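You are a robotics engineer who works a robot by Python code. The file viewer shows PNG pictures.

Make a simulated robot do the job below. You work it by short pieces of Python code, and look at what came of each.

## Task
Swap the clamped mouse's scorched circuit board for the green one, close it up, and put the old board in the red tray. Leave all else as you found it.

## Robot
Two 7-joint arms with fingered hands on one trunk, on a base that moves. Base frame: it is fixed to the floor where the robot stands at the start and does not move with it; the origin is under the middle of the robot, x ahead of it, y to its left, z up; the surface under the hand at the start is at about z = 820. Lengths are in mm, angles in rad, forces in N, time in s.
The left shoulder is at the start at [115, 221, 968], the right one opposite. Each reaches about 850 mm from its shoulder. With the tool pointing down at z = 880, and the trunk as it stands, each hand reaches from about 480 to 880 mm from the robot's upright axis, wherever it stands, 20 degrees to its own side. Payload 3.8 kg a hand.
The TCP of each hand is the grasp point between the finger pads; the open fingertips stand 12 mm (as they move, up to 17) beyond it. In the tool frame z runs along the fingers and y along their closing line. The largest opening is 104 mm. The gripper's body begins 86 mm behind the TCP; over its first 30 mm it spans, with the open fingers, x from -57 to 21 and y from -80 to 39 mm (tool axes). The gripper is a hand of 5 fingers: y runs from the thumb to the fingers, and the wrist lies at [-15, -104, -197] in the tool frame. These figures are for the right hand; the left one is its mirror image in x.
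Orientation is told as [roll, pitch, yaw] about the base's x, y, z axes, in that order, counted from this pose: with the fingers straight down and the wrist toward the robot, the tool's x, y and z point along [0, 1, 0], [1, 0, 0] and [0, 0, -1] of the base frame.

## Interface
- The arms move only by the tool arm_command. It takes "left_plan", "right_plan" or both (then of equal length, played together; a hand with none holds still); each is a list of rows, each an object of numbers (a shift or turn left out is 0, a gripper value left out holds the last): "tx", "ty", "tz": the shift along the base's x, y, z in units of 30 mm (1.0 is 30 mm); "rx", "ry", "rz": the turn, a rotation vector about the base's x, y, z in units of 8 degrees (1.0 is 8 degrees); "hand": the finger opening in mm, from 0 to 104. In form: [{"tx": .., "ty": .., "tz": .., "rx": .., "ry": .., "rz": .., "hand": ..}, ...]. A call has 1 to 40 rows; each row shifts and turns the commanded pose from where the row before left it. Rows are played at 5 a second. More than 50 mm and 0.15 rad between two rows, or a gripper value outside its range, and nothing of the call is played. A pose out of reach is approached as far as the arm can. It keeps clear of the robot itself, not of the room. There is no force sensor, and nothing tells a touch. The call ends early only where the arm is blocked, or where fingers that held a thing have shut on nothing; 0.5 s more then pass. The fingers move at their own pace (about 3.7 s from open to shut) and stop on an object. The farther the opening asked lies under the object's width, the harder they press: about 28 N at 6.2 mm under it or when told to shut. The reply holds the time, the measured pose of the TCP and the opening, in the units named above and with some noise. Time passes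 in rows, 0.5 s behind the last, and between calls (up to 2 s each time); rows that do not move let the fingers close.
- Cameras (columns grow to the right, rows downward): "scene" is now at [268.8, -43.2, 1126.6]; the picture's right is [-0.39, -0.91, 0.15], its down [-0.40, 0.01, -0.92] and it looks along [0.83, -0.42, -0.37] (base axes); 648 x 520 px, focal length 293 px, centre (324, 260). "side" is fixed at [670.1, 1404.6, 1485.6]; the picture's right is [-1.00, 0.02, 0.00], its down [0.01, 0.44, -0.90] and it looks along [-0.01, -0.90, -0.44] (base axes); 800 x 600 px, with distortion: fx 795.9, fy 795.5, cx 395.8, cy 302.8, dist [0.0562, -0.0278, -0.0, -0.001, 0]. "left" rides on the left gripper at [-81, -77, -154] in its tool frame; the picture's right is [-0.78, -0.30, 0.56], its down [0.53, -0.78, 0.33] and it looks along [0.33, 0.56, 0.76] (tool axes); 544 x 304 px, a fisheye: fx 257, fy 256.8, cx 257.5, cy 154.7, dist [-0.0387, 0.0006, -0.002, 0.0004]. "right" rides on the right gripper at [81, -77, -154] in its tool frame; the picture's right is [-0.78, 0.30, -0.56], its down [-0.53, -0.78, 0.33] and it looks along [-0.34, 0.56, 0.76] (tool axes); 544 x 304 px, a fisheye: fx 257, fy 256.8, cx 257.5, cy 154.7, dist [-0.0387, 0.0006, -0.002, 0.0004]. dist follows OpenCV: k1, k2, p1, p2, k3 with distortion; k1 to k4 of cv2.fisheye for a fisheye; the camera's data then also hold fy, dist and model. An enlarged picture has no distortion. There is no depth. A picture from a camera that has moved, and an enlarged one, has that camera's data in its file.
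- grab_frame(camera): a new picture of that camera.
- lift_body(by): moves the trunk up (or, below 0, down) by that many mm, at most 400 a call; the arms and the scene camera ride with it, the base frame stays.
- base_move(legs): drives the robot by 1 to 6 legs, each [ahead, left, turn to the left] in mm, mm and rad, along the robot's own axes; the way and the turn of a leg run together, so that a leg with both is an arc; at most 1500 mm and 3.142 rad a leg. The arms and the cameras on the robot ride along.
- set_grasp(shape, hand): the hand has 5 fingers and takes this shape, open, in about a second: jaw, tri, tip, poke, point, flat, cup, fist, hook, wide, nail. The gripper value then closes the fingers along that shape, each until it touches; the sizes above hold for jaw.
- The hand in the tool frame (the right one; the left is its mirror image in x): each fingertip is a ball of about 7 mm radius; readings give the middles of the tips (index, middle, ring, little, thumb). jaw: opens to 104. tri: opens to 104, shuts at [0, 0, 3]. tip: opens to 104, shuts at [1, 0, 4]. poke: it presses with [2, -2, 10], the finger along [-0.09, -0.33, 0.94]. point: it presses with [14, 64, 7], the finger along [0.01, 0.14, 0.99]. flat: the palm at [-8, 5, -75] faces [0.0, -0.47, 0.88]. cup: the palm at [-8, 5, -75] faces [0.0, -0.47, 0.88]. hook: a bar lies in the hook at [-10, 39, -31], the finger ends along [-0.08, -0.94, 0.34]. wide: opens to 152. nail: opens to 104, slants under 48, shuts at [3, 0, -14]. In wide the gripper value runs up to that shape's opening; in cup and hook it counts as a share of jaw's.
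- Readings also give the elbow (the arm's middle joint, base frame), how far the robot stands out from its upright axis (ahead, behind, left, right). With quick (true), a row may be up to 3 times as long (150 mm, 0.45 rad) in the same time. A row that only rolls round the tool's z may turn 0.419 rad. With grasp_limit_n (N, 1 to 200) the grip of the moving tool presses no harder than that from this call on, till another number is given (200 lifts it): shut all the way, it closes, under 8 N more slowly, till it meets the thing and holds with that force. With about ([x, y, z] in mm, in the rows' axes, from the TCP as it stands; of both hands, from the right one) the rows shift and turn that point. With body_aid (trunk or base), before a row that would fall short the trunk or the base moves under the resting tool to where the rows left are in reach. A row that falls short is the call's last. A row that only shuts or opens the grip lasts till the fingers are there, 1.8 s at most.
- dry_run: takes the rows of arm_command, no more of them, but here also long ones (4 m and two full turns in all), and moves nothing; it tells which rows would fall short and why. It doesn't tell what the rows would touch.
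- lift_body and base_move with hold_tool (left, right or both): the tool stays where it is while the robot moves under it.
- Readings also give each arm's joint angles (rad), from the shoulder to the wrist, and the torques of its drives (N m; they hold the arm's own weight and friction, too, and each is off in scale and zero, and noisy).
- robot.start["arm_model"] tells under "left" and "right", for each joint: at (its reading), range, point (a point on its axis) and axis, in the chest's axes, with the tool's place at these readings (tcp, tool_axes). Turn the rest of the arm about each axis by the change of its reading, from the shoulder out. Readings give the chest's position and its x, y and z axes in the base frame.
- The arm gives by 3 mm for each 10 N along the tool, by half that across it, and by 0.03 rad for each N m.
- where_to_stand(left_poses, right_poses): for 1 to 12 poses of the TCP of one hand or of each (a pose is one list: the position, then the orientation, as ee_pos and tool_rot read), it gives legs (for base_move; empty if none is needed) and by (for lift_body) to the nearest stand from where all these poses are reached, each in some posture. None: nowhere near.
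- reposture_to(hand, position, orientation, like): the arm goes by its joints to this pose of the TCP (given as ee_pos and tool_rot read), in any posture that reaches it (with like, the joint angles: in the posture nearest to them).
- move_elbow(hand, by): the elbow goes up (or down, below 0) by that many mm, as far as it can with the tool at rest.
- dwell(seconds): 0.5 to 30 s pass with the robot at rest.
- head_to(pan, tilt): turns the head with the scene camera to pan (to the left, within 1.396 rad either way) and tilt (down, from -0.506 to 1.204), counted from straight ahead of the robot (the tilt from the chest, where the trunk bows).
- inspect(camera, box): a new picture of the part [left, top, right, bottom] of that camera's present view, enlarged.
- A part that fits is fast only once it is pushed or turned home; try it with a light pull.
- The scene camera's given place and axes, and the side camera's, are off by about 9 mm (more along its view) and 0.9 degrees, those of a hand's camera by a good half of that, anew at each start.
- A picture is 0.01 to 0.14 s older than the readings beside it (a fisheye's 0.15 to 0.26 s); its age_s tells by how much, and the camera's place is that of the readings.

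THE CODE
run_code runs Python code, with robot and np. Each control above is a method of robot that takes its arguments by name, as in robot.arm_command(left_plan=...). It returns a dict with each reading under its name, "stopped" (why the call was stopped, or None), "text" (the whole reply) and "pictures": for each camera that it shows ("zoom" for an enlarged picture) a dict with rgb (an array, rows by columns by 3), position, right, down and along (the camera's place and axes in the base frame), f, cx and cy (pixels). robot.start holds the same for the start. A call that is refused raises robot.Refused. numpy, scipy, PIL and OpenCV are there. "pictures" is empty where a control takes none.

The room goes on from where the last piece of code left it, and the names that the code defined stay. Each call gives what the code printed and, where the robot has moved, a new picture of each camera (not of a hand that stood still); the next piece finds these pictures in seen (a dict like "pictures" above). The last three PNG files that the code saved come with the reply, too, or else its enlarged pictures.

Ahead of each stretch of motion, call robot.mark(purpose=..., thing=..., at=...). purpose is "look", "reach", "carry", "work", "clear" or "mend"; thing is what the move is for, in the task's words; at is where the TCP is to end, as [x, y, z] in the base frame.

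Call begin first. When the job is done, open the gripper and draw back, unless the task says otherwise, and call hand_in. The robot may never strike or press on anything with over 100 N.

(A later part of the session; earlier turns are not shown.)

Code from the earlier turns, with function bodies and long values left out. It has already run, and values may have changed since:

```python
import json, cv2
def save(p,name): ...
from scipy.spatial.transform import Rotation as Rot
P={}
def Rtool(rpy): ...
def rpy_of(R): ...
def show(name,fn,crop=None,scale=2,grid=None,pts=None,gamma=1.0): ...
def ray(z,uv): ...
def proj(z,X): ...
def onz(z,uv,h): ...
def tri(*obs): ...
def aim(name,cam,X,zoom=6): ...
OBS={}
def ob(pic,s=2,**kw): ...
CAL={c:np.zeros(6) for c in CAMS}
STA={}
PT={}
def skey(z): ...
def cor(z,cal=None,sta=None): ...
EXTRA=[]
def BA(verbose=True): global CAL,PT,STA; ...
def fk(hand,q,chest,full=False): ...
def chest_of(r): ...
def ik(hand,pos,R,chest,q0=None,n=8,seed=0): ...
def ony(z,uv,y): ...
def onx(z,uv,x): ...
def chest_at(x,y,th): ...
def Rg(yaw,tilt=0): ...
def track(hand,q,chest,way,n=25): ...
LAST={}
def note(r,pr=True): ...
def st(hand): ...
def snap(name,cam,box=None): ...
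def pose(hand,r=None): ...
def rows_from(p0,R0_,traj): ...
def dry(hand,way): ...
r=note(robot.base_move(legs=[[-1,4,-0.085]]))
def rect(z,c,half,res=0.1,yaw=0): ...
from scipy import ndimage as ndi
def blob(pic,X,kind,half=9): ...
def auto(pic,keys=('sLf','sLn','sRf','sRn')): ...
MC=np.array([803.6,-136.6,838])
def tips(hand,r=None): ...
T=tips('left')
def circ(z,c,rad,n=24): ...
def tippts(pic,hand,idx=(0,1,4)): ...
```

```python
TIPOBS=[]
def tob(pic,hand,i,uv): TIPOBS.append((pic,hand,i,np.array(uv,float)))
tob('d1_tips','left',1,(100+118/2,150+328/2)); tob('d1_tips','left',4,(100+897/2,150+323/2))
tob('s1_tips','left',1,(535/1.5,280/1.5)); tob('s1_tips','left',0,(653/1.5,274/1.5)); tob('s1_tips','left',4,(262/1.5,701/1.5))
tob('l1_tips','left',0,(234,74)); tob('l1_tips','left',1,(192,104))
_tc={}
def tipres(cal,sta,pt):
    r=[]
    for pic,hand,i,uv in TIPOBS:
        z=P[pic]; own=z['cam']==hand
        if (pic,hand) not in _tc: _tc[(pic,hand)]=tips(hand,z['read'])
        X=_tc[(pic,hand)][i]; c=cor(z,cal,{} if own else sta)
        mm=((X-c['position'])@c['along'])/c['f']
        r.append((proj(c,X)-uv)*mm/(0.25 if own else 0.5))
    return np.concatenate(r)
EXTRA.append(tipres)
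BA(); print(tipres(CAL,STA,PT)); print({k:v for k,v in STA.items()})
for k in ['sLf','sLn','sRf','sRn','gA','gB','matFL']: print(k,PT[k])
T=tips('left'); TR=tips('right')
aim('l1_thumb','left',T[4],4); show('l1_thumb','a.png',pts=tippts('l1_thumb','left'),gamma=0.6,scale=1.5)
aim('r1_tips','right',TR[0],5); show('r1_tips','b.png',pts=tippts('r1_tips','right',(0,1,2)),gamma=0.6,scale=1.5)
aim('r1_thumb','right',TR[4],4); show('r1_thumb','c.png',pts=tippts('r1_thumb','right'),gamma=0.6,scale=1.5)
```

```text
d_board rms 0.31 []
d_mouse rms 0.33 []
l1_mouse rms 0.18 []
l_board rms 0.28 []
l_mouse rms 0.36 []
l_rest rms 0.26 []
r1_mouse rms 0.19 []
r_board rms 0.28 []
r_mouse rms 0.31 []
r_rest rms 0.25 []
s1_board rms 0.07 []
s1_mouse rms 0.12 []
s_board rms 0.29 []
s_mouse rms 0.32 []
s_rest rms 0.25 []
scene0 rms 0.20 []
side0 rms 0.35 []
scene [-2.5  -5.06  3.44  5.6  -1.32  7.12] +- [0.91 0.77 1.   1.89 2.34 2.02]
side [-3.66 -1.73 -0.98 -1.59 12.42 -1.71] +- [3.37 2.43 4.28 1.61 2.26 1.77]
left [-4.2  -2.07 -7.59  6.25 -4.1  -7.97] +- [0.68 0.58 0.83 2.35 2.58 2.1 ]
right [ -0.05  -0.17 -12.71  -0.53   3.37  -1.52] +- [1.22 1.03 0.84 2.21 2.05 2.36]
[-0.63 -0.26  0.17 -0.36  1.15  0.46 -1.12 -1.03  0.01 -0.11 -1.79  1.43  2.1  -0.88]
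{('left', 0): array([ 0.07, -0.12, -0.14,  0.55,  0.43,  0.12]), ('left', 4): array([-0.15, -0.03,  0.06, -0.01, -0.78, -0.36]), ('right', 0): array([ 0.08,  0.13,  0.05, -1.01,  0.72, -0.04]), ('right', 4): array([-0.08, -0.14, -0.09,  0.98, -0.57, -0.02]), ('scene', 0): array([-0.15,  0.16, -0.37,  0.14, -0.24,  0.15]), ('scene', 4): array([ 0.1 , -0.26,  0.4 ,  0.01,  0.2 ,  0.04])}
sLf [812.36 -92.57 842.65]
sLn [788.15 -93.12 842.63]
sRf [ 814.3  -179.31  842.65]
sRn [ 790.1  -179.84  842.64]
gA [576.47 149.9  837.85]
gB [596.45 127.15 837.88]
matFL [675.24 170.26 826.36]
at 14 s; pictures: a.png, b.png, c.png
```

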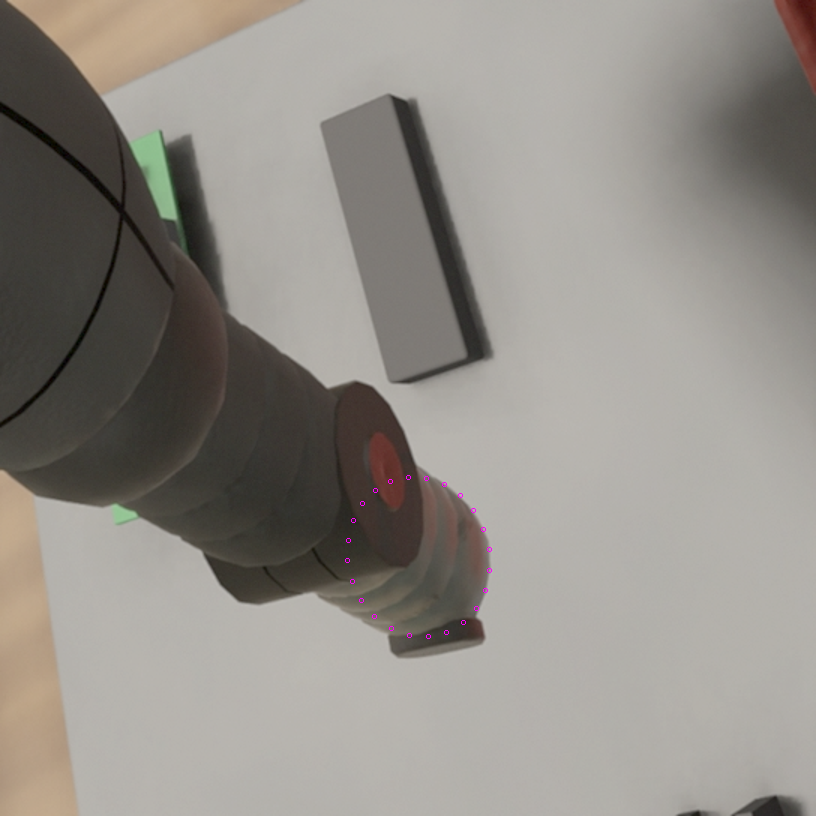

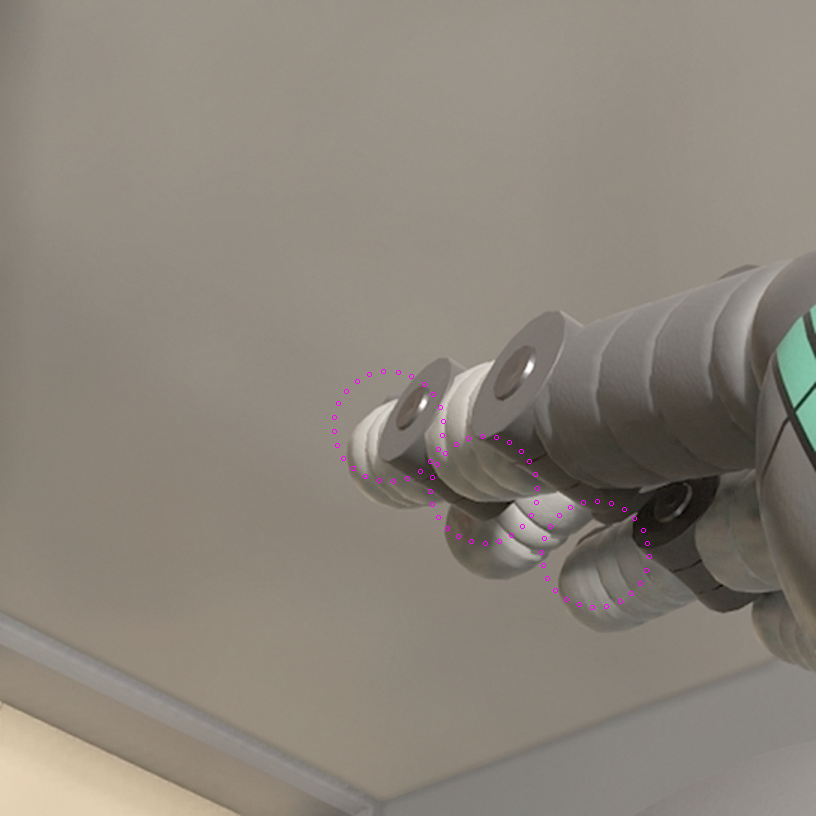

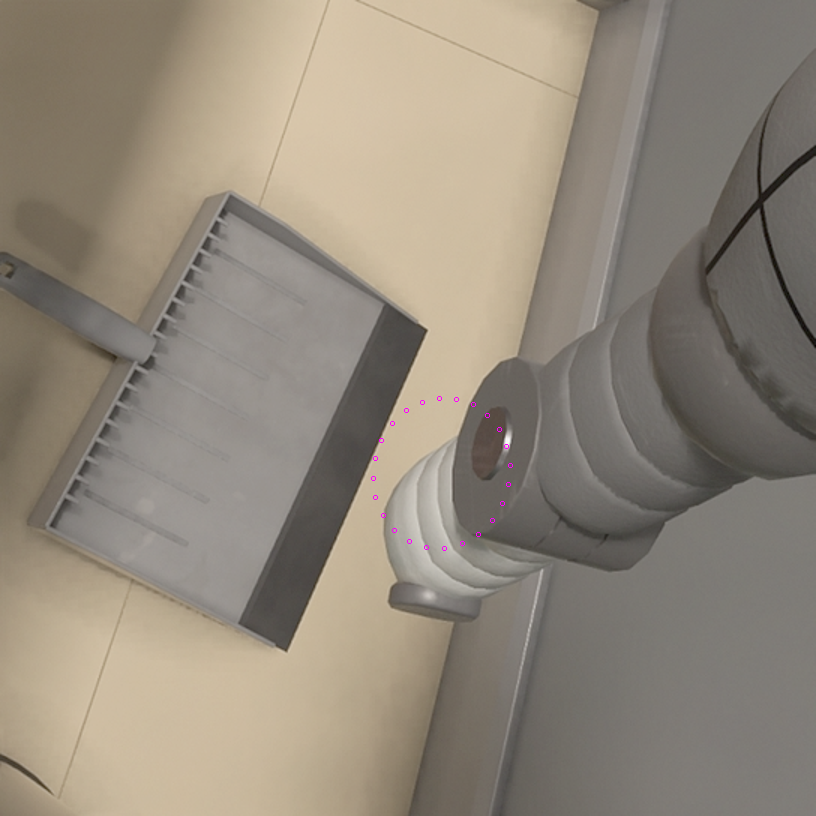

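```python
tob('l1_thumb','left',4,(419/1.5,557/1.5))
tob('r1_tips','right',0,(399/1.5,455/1.5)); tob('r1_tips','right',1,(497/1.5,527/1.5)); tob('r1_tips','right',2,(610/1.5,579/1.5)); tob('r1_thumb','right',4,(452/1.5,522/1.5))
BA(); print(tipres(CAL,STA,PT)); print({k:v for k,v in STA.items()})
for k in ['sLf','sLn','sRf','sRn','gA','gB','matFL','matFR','matNL']: print(k,PT[k])
print(np.linalg.norm(PT['matFL']-PT['matFR']),np.linalg.norm(PT['matFL']-PT['matNL']),np.linalg.norm(PT['sLf']-PT['sRf']),np.linalg.norm(PT['sLf']-PT['sLn']),np.linalg.norm(PT['gFR']-PT['gRR']))
aim('d1_rt','side',pose('right')[0]); show('d1_rt','a.png',pts=tippts('d1_rt','right'),gamma=0.7,crop=(100,150,700,450))
aim('s1_rt','scene',TR[0],6); show('s1_rt','b.png',pts=tippts('s1_rt','right',(0,1,2)),gamma=0.6,scale=1.5)
```

```text
d_board rms 0.31 []
d_mouse rms 0.33 []
l1_mouse rms 0.21 []
l_board rms 0.29 []
l_mouse rms 0.36 []
l_rest rms 0.26 []
r1_mouse rms 0.17 []
r_board rms 0.28 []
r_mouse rms 0.33 []
r_rest rms 0.25 []
s1_board rms 0.07 []
s1_mouse rms 0.12 []
s_board rms 0.29 []
s_mouse rms 0.33 []
s_rest rms 0.26 []
scene0 rms 0.17 []
side0 rms 0.33 []
scene [-2.84 -5.96  6.38  6.18 -4.11  6.16] +- [0.75 0.74 0.71 1.84 1.98 1.76]
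side [-0.81 -3.22 11.65 -1.67 10.86 -2.57] +- [2.76 2.36 3.21 1.59 1.87 1.62]
left [-4.02 -2.36 -5.76  4.38 -5.78 -9.4 ] +- [0.5  0.52 0.52 2.11 2.24 1.65]
right [ -1.35  -3.85 -10.29   1.34   1.81  -3.93] +- [0.41 0.51 0.5  1.97 1.72 1.3 ]
[-0.99 -0.4   1.9  -0.35  2.21  0.53  0.16 -0.99 -0.47  0.78 -1.08  0.51  2.41 -1.63 -0.49  2.62  1.16  0.24  0.05 -4.21 -0.32  2.79 -0.84 -2.59]
{('left', 0): array([ 0.17, -0.43,  0.1 ,  1.34,  0.72, -0.16]), ('left', 4): array([-0.26,  0.03,  0.11, -0.4 , -1.57, -0.49]), ('right', 0): array([ 0.24,  1.03, -0.22, -1.92,  1.23, -0.03]), ('right', 4): array([-0.23, -0.  , -0.07,  0.2 , -1.47, -0.66]), ('scene', 0): array([-0.07, -0.1 , -0.21, -0.05,  0.56, -0.16]), ('scene', 4): array([ 0.02, -0.  ,  0.26,  0.21, -0.68,  0.33])}
sLf [810.63 -90.31 844.26]
sLn [786.66 -90.92 844.24]
sRf [ 812.71 -176.18  844.26]
sRn [ 788.75 -176.77  844.24]
gA [576.46 149.31 839.46]
gB [596.31 126.81 839.48]
matFL [674.26 169.73 828.07]
matFR [ 601.43 -181.    828.08]
matNL [431.02 218.42 828.11]
358.2100611602713 248.0633263170841 85.89316222171745 23.975091072976156 83.78706464117298
at 14 s; pictures: a.png, b.png
```

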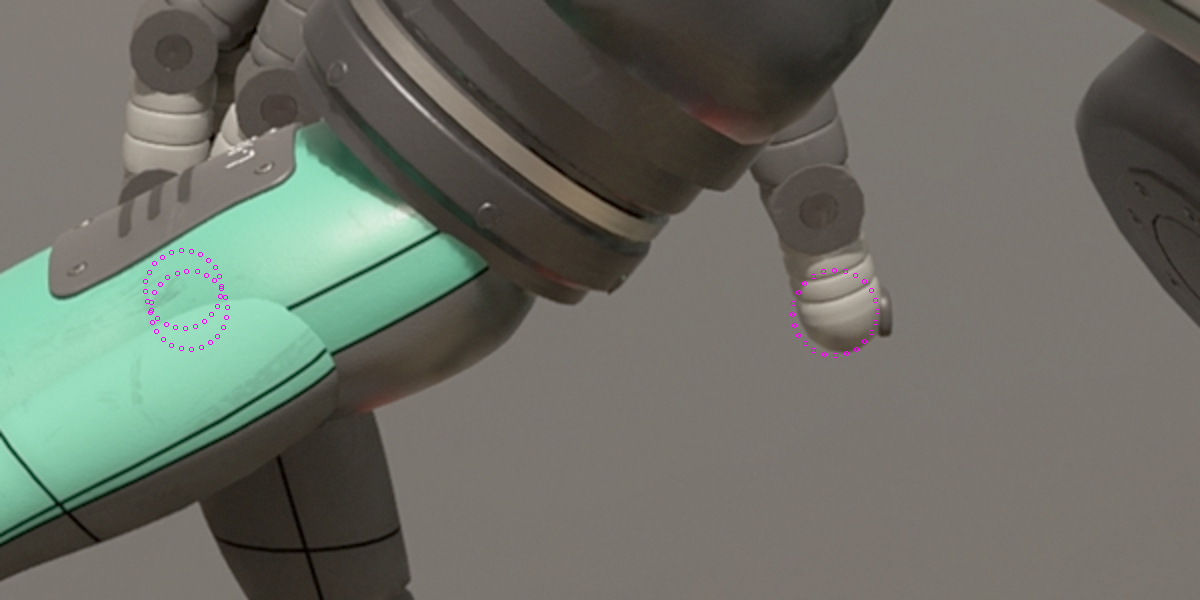

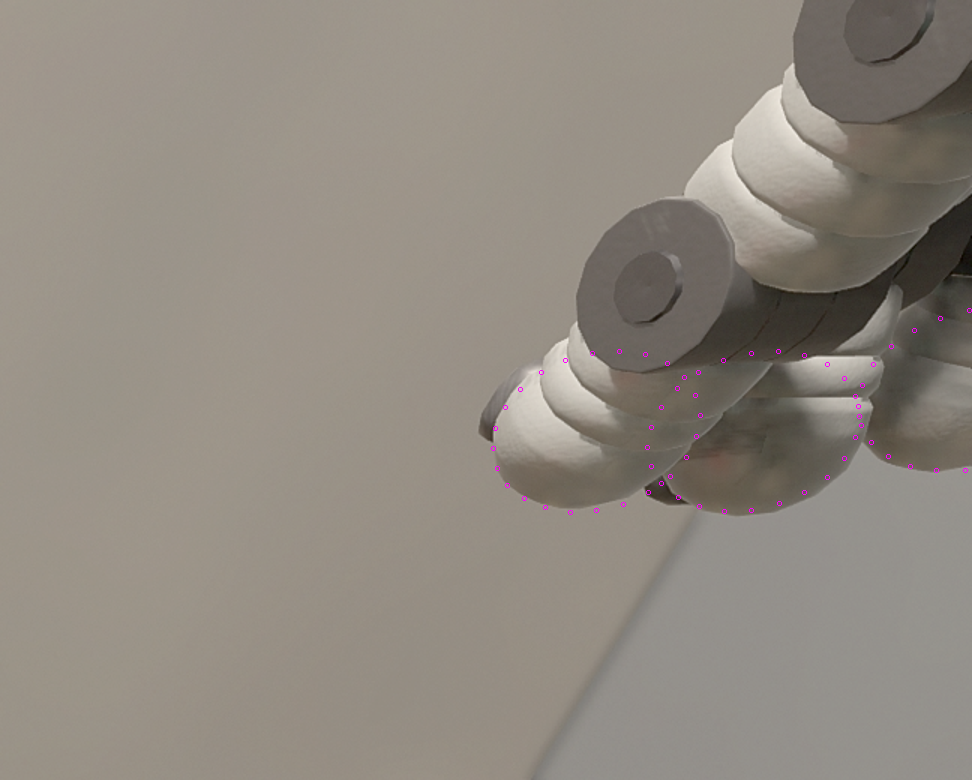

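```python
tob('d1_rt','right',4,(100+838/2,150+312/2)); tob('s1_rt','right',0,(595/1.5,431/1.5)); tob('s1_rt','right',1,(762/1.5,438/1.5))
def tipres(cal,sta,pt):
    r=[]
    for pic,hand,i,uv in TIPOBS:
        z=P[pic]; own=z['cam']==hand
        if (pic,hand) not in _tc: _tc[(pic,hand)]=tips(hand,z['read'])
        X=_tc[(pic,hand)][i]; c=cor(z,cal,{} if own else sta)
        mm=((X-c['position'])@c['along'])/c['f']
        r.append((proj(c,X)-uv)*mm/(0.45 if own else 0.6))
    return np.concatenate(r)
EXTRA[:]=[tipres]; BA(False)
def mouse_frame():
    c=np.mean([PT[k] for k in('sLf','sLn','sRf','sRn')],0); v=PT['sLf']+PT['sLn']-PT['sRf']-PT['sRn']
    return c,np.arctan2(-v[0],v[1])
MC,MY=mouse_frame(); print(MC,MY,CAL)
CMD={h_:pose(h_) for h_ in('left','right')}
from scipy.spatial.transform import Slerp
def traj(hand,way,v=35,w=0.13,blend=0,n=None,start=None):
    p0,R0_=CMD[hand] if start is None else start
    Ps=[np.array(p0,float)]+[np.array(a,float) for a,_ in way]; Rs=[R0_]
    for _,b in way: Rs.append(Rs[-1] if b is None else b)
    vs=v if not np.isscalar(v) else [v]*len(way)
    c=[max(np.linalg.norm(Ps[i+1]-Ps[i])/vs[i],np.linalg.norm(Rot.from_matrix(Rs[i+1]@Rs[i].T).as_rotvec())/w,1e-3) for i in range(len(way))]
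    S=np.r_[0,np.cumsum(c)]; L=S[-1]; g=np.linspace(0,L,801); sl=Slerp(S,Rot.from_matrix(Rs))
    X=np.c_[np.array([np.interp(g,S,np.array(Ps)[:,k]) for k in range(3)]).T,(sl(np.clip(g,0,L))*Rot.from_matrix(R0_).inv()).as_rotvec()]
    if blend:
        k=min(int(blend/L*800),790); Xp=np.vstack([2*X[0]-X[k:0:-1],X,2*X[-1]-X[-2:-k-2:-1]]); X=ndi.uniform_filter1d(Xp,2*k+1,axis=0)[k:-k]
    N=n or int(np.ceil(L+min(2,L))); ta=min(2,N/2); t=np.linspace(0,N,N*20+1); vel=np.minimum(1,np.minimum(t,N-t)/ta); s=np.r_[0,np.cumsum((vel[1:]+vel[:-1])/2)]; s=s/s[-1]*L
    out=[]
    for si in s[20::20]:
        x=np.array([np.interp(si,g,X[:,k]) for k in range(6)]); out.append([x[:3],Rot.from_rotvec(x[3:]).as_matrix()@R0_,None])
    return out
def play(left=None,right=None,**kw):
    tr={k:v for k,v in dict(left=left,right=right).items() if v is not None}; N=max(len(v) for v in tr.values()); a={}
    for k,v in tr.items():
        v=list(v)+[[v[-1][0],v[-1][1],None]]*(N-len(v)); a[k+'_plan']=rows_from(*CMD[k],v)
    r=note(robot.arm_command(**a,**kw))
    for k,v in tr.items():
        CMD[k]=(np.array(v[-1][0]),v[-1][1]) if not r.get('stopped') else pose(k)
        p,R=pose(k); st(k); print('  err',p-CMD[k][0],(Rot.from_matrix(R@CMD[k][1].T).as_rotvec()*1000).round(1))
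    return r
def wid(t,w,i=0): t[i][2]=w; return t
RS=Rot.from_euler('z',MY).as_matrix()@Rg(-np.pi/2,0.35)
pre=np.array([MC[0],MC[1],905.])
p0,Ra=CMD['left']; f_=0.45
mid=p0+(pre-p0)*f_+[0,0,15]; Rm=Rot.from_rotvec(Rot.from_matrix(RS@Ra.T).as_rotvec()*f_).as_matrix()@Ra
track('left',LAST['left_joint angles'],chest_of(LAST),[(mid,Rm),((mid+pre)/2,Rot.from_rotvec(Rot.from_matrix(RS@Ra.T).as_rotvec()*.725).as_matrix()@Ra),(pre,RS)])
robot.mark(purpose='reach',thing='mouse shell',at=[float(MC[0]),float(MC[1]),857.])
r=play(left=wid(traj('left',[(mid,Rm)]),80))
```

```text
[ 799.92 -133.28  844.13] 0.025738792688988966 {'scene': array([-2.75, -6.07,  6.58,  6.02, -4.63,  5.39]), 'side': array([ 0.68, -3.09, 11.78, -1.67,  9.85, -3.04]), 'left': array([ -4.03,  -2.51,  -5.46,   3.96,  -5.82, -10.39]), 'right': array([ -1.3 ,  -3.61, -10.29,   1.75,   1.6 ,  -4.84])}
left [669.34 -53.82 969.94] err 0.0 q [ 2.44  0.64 -1.63  1.67  1.57 -1.16  0.41] elbow [ 423.  298. 1087.] ext 461
left [734.63 -93.55 937.47] err 0.0 q [ 2.26  0.46 -1.58  1.32  1.7  -1.04 -0.22] elbow [ 455.  248. 1055.] ext 526
left [ 799.92 -133.28  905.  ] err 0.0 q [ 2.12  0.09 -1.44  0.63  1.89 -1.15 -1.05] elbow [ 471.  140. 1024.] ext 608
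["left joints allow a turn about the tool's z of: [1.745, -2.443]"]
left pos [670.3, -52.0, 970.3] rot [0.153, -0.058, -0.755] w 79.2 elbow [414.6, 298.6, 1098.4] 
  q [2.512, 0.634, -1.721, 1.665, 1.628, -1.115, 0.405] tau [10.13, 0.08, 9.97, -2.56, -0.17, 0.5, -0.02] 
  tips [[-8.6, 46.3, 3.8], [8.9, 47.3, 3.7], [25.3, -6.5, -54.8], [36.1, -7.3, -62.1], [-1.0, -48.7, 3.4]] chest [124.1, -42.8, 983.9]
  err [0.96 1.82 0.36] [ 2.3  7.5 -1.5]
at 16 s; pictures: scene, left, side
```

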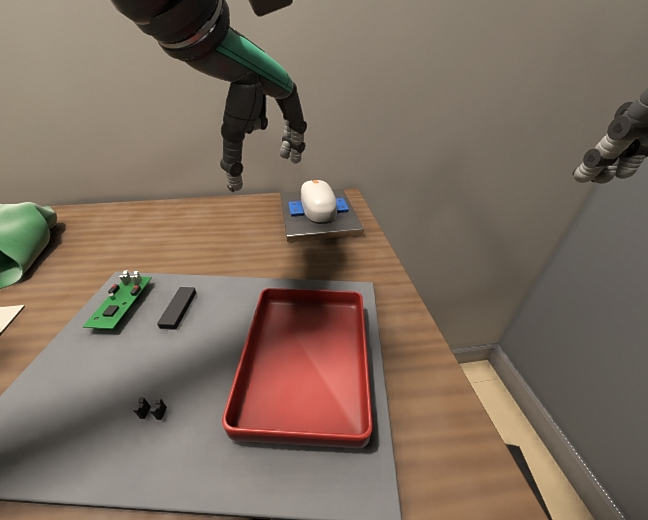

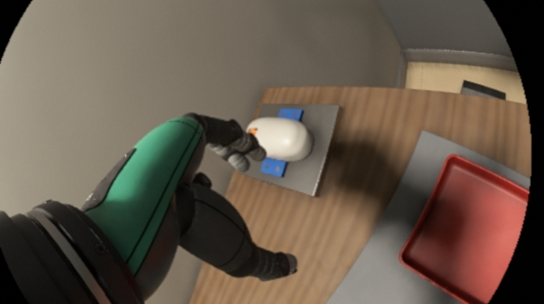

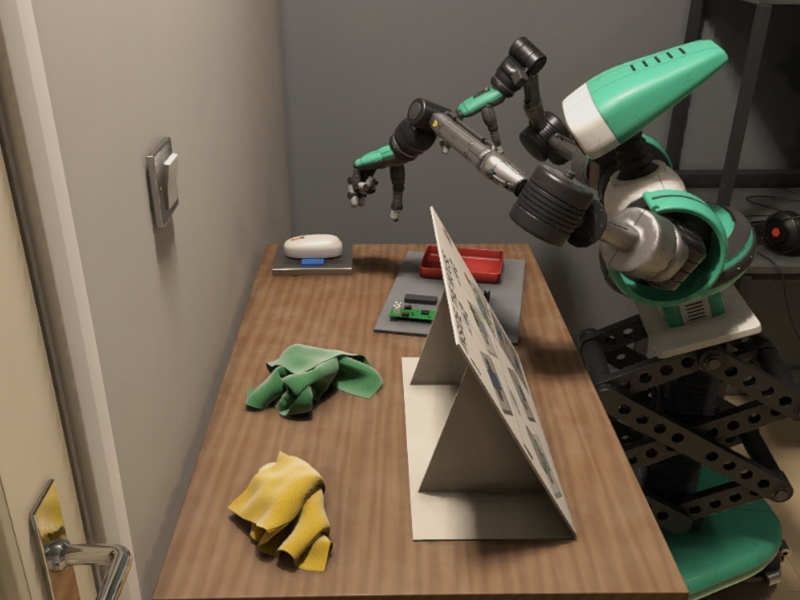

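```python
aim('l2_mouse','left',MC,4.5); auto('l2_mouse')
print(proj(cor('side0'),LAST['left_elbow']), proj(cor('side0'),robot.start['left_elbow']))
r=play(left=traj('left',[(pre,RS)]))
aim('l3_mouse','left',MC,3); auto('l3_mouse')
aim('s3_mouse','scene',MC+[0,0,30]); auto('s3_mouse')
aim('d3_mouse','side',MC+[0,0,35]); auto('d3_mouse')
show('l3_mouse','a.png',pts=tippts('l3_mouse','left'),scale=1.5); show('s3_mouse','b.png',pts=tippts('s3_mouse','left'),scale=1.5); show('d3_mouse','c.png',pts=tippts('d3_mouse','left'),crop=(150,100,650,500))
```

```text
l2_mouse [('sLf', [-0.08, -0.27]), ('sLn', [-0.11, -0.25]), ('sRf', [0.06, -0.34]), ('sRn', [-0.03, -0.31])]
[552.02 205.32] [593.73 290.71]
["left joints allow a turn about the tool's z of: [0.0, -2.443]"]
left pos [800.7, -132.7, 903.4] rot [0.347, 0.002, -1.548] w 79.2 elbow [469.3, 140.9, 1027.2] 
  q [2.135, 0.094, -1.48, 0.62, 1.93, -1.145, -1.059] tau [14.39, 1.63, 6.52, 1.36, 0.33, 0.48, 0.06] 
  tips [[-8.6, 46.3, 3.8], [8.9, 47.3, 3.7], [25.3, -6.5, -54.8], [36.1, -7.3, -62.1], [-1.0, -48.7, 3.4]] chest [124.3, -42.8, 983.9]
  err [ 0.78  0.58 -1.6 ] [ 1.9  3.  -2.9]
l3_mouse [('sLf', [-0.78, -0.04]), ('sLn', [-0.76, 0.1])]
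s3_mouse [('sLf', [-0.49, -0.29]), ('sLn', [-0.74, -0.41]), ('sRf', [-0.35, -0.11]), ('sRn', [-0.27, -0.11])]
d3_mouse [('sLf', [-0.19, -0.16])]
at 18 s; pictures: scene, left, side, a.png, b.png, c.png
```

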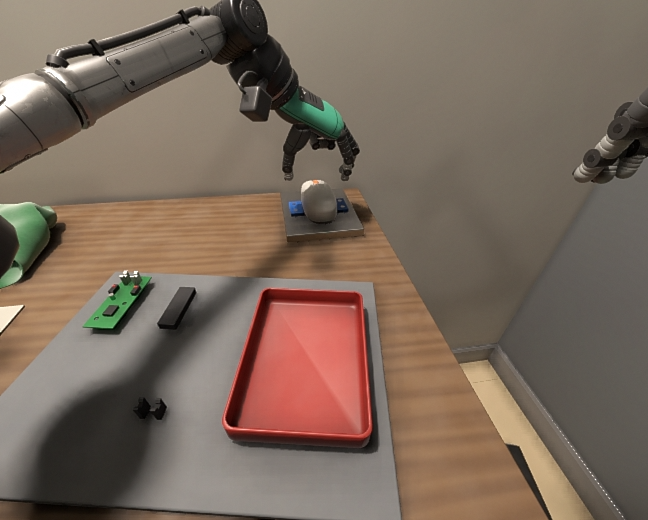

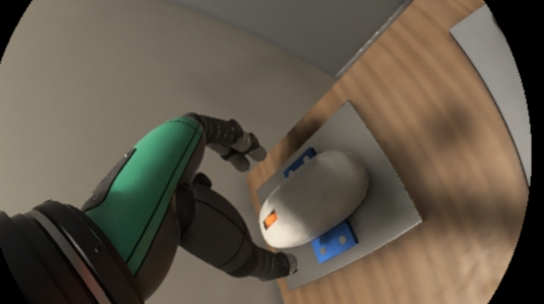

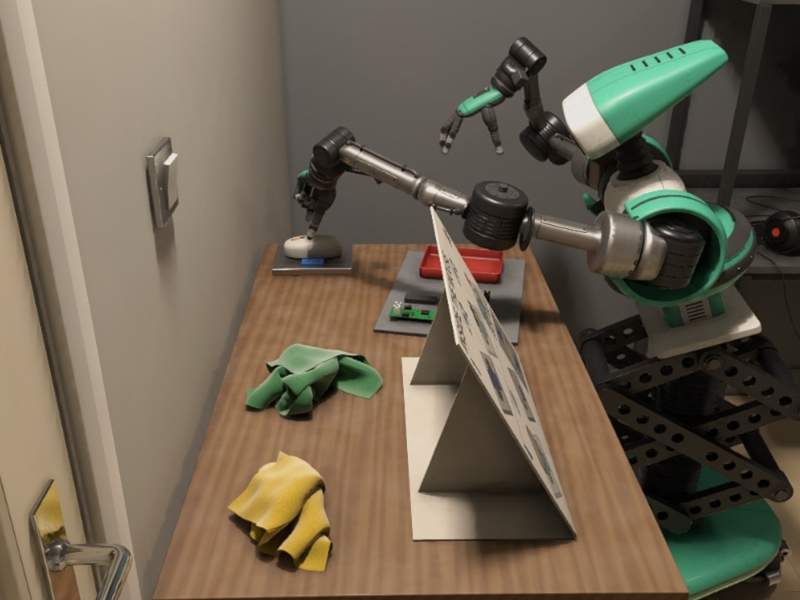

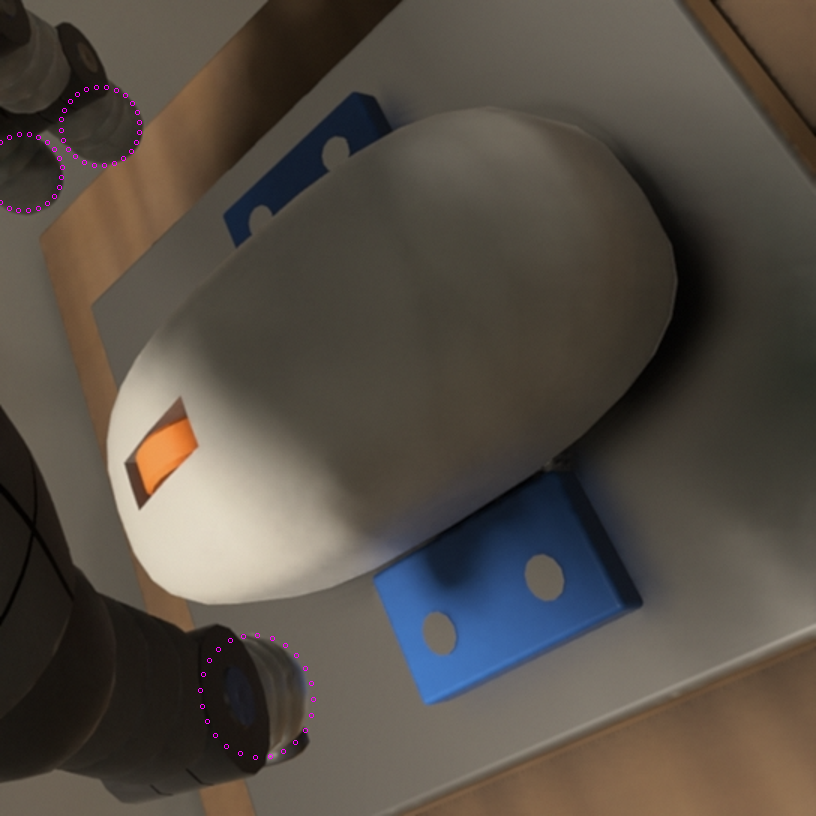

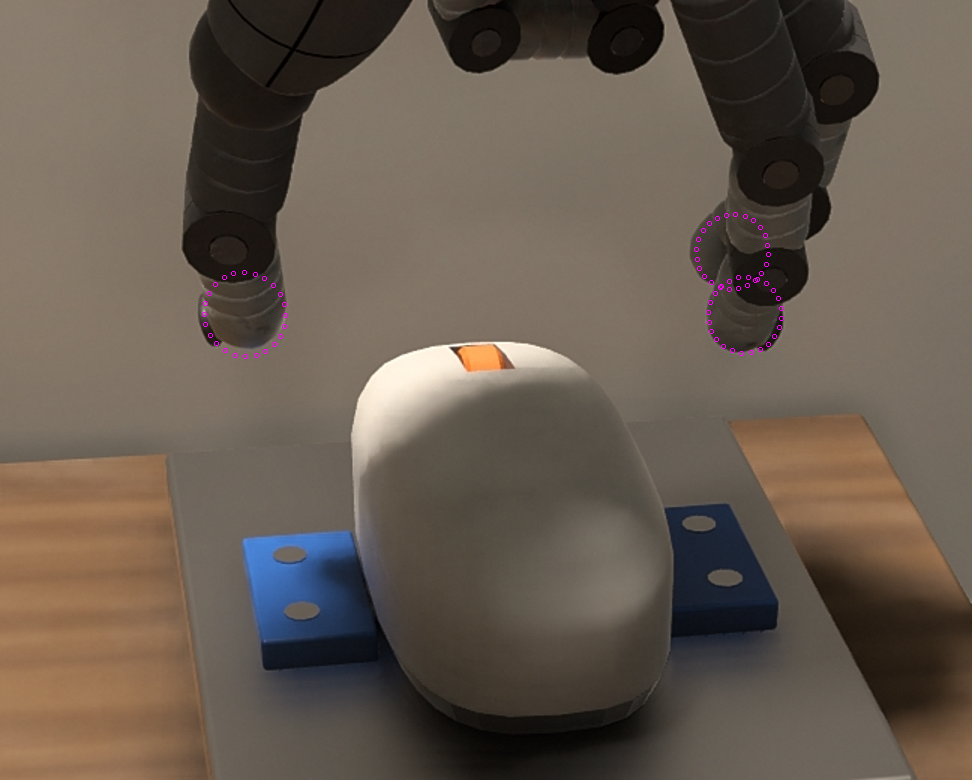

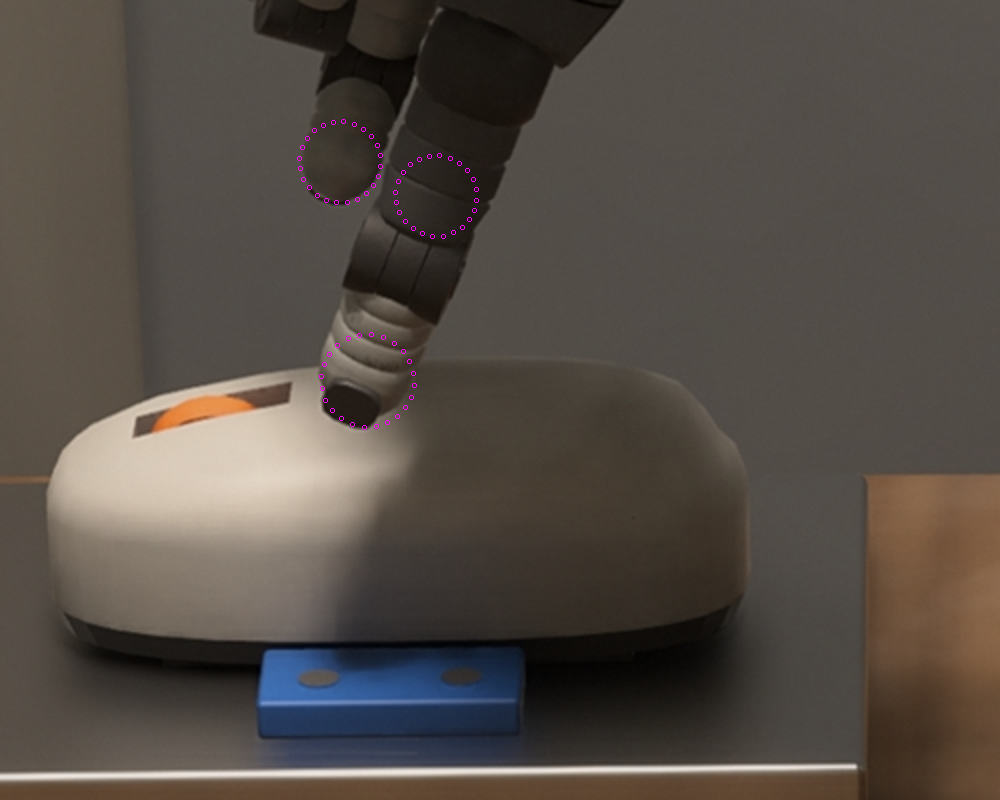

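```python
ob('l3_mouse',s=1.5,wFL=(139,510),wFR=(125,464),wRR=(181,396),wRL=(199,447))
BA(False); MC,MY=mouse_frame(); print(MC,MY,STA[skey(P['l3_mouse'])])
def err(hand): return pose(hand)[0]-CMD[hand][0]
def hold(hand,w,n=1): return [[CMD[hand][0],CMD[hand][1],w]]+[[CMD[hand][0],CMD[hand][1],None] for _ in range(n-1)]
g=np.array([MC[0]-1,MC[1]-0.7,MC[2]+15.7])
r=play(left=wid(traj('left',[(g-err('left')*0.8,RS)],v=15),70))
print(tips('left'))
r=play(left=hold('left',50,2))
print(tips('left'))
aim('l4_mouse','left',MC+[10,0,15],2.6); auto('l4_mouse')
aim('s4_mouse','scene',MC+[0,0,20]); auto('s4_mouse')
aim('d4_mouse','side',MC+[0,0,35]); auto('d4_mouse')
show('l4_mouse','a.png',scale=2); show('s4_mouse','b.png',scale=1.5); show('d4_mouse','c.png',crop=(150,200,650,500))
SHELL_GRIP=dict(cmd=CMD['left'],meas=pose('left'))
```

```text
[ 799.51 -133.2   844.  ] 0.025717022766554676 [-0.19  0.06 -0.04 -0.38 -0.61 -0.41]
["left joints allow a turn about the tool's z of: [0.175, -2.443]"]
left pos [800.1, -131.8, 861.5] rot [0.348, 0.004, -1.547] w 70.7 elbow [476.2, 157.6, 1003.8] 
  q [2.061, 0.148, -1.489, 0.735, 1.883, -1.066, -1.026] tau [14.28, 1.12, 7.82, 1.19, 0.44, 0.39, 0.07] 
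  tips [[-7.9, 41.1, 3.8], [9.2, 42.1, 3.8], [25.2, -7.0, -55.8], [36.3, -7.5, -62.0], [-0.4, -42.6, 2.6]] chest [124.3, -42.8, 983.9]
  err [2.21 2.56 0.52] [ 3.9  2.1 -1.9]
[[ 794.95 -173.01  855.07]
 [ 811.04 -173.65  860.9 ]
 [ 804.6  -124.94  922.58]
 [ 812.91 -124.28  932.19]
 [ 799.6   -89.19  859.09]]
["left joints allow a turn about the tool's z of: [0.175, -2.443]"]
left pos [798.9, -133.4, 861.6] rot [0.348, 0.004, -1.547] w 50.7 elbow [476.2, 157.6, 1003.8] 
  q [2.061, 0.15, -1.489, 0.74, 1.881, -1.066, -1.021] tau [13.65, 1.29, 8.02, 1.33, 0.38, 0.26, -0.02] 
  tips [[-9.0, 33.4, 4.0], [8.9, 34.0, 3.4], [24.5, -7.2, -61.9], [36.2, -7.2, -68.2], [-0.5, -34.3, 2.8]] chest [124.3, -43.0, 983.9]
  err [1.01 0.96 0.62] [ 3.9  2.1 -1.9]
[[ 792.6  -166.93  854.64]
 [ 809.23 -167.16  861.3 ]
 [ 800.66 -126.42  928.17]
 [ 809.51 -126.25  938.08]
 [ 798.57  -99.09  858.93]]
l4_mouse []
s4_mouse [('sRn', [0.05, -0.01])]
d4_mouse [('sLf', [-0.1, 0.07])]
at 21 s; pictures: scene, left, side, a.png, b.png, c.png
```

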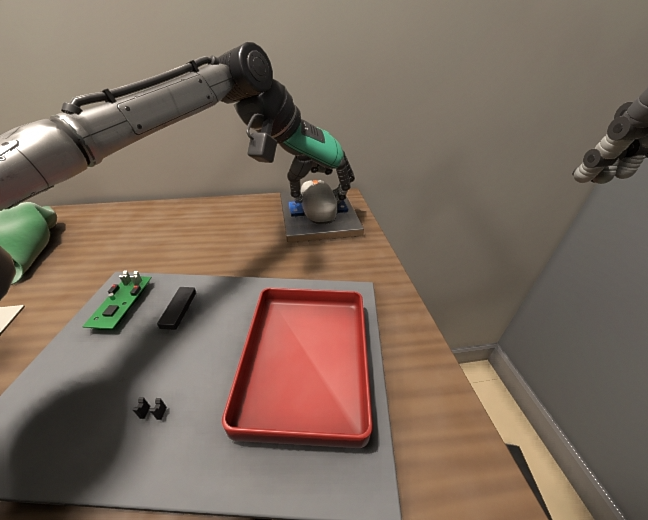

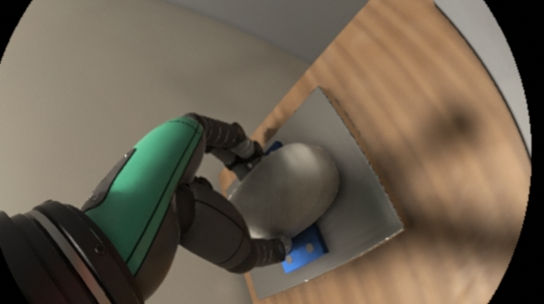

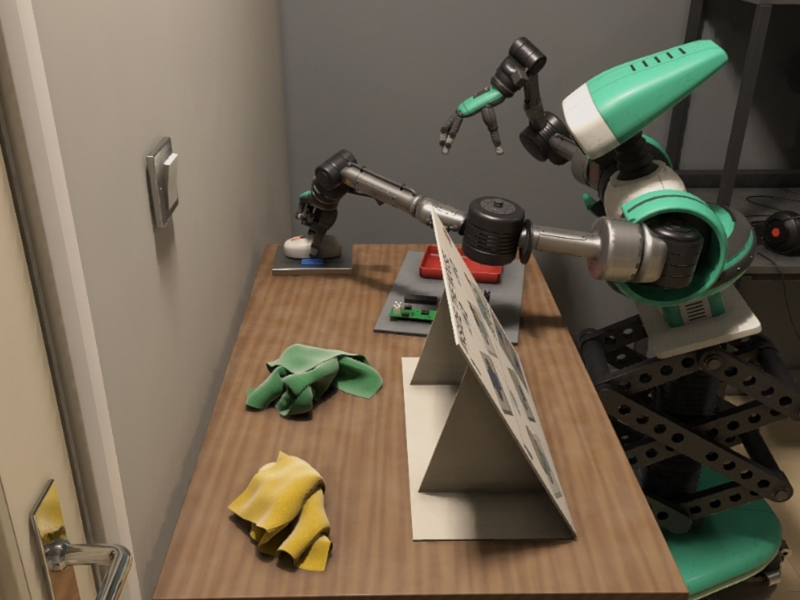

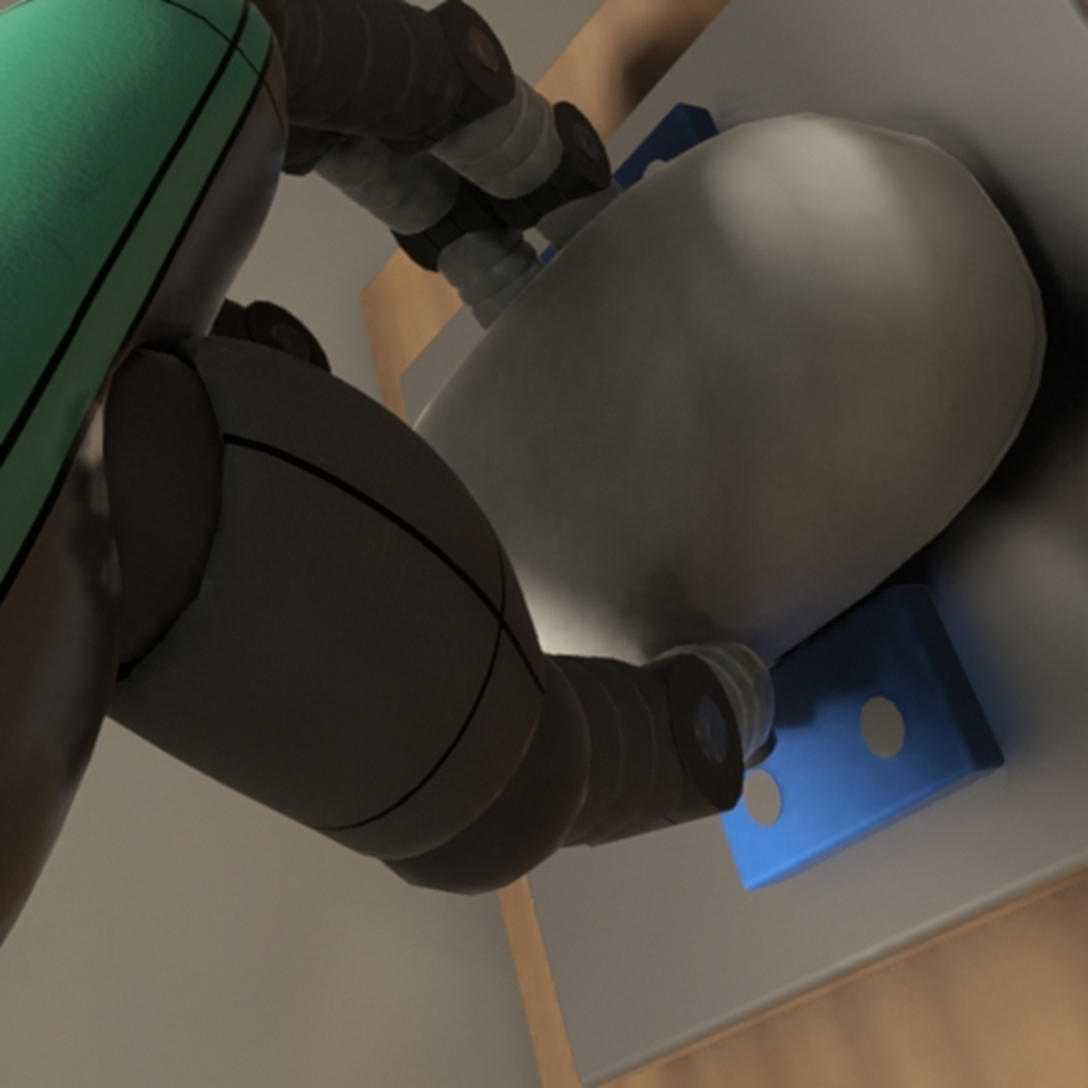

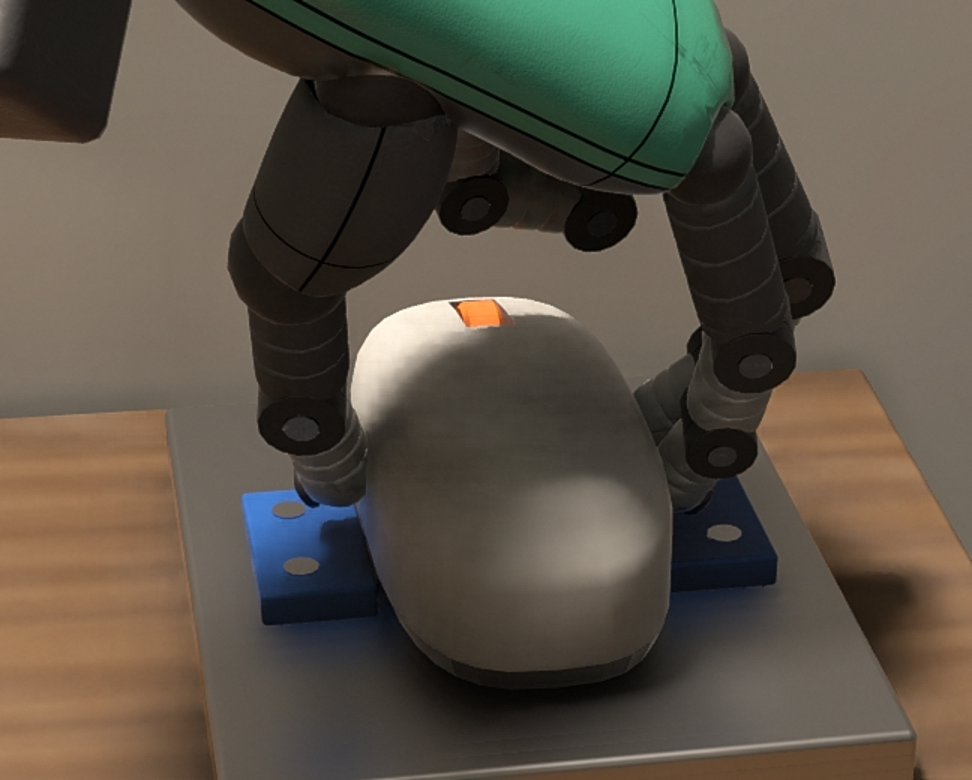

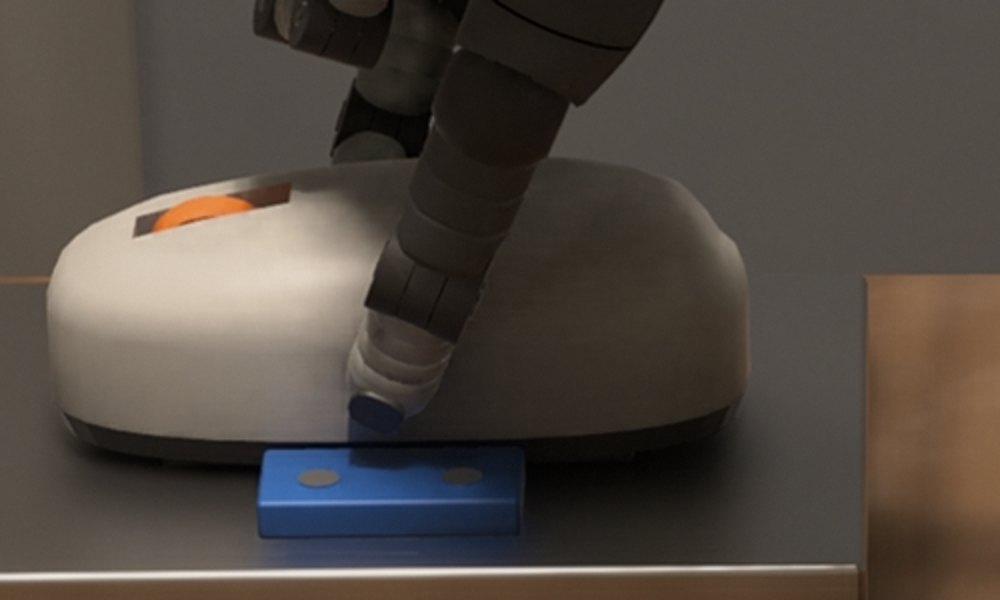

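```python
ob('l4_mouse',sLf=(762,797),sLn=(882,727))
p,R=CMD['left']
robot.mark(purpose='work',thing='mouse shell',at=(p+[0,0,14]).tolist())
r=play(left=hold('left',46,1)+traj('left',[(p+[0.3,0.3,14],R)],v=3))
aim('l5_mouse','left',MC+[10,0,25],2.6)
aim('s5_mouse','scene',MC+[0,0,20])
aim('d5_mouse','side',MC+[0,0,35])
show('l5_mouse','a.png',scale=1.2); show('s5_mouse','b.png',scale=1.2); show('d5_mouse','c.png',crop=(150,200,650,500))
```

```text
["left joints allow a turn about the tool's z of: [0.175, -2.443]"]
left pos [798.3, -131.8, 875.2] rot [0.348, 0.004, -1.547] w 49.5 elbow [474.8, 152.7, 1012.9] 
  q [2.098, 0.136, -1.522, 0.71, 1.93, -1.079, -1.033] tau [15.04, 1.08, 8.17, 0.94, 0.47, 0.38, -0.02] 
  tips [[-7.6, 32.9, 3.6], [8.8, 33.6, 3.8], [25.2, -3.9, -65.0], [36.6, -5.3, -70.8], [-0.5, -34.3, 2.8]] chest [124.4, -42.8, 983.9]
  err [0.11 2.26 0.22] [ 3.9  2.1 -1.9]
at 24 s; pictures: scene, left, side, a.png, b.png, c.png
```

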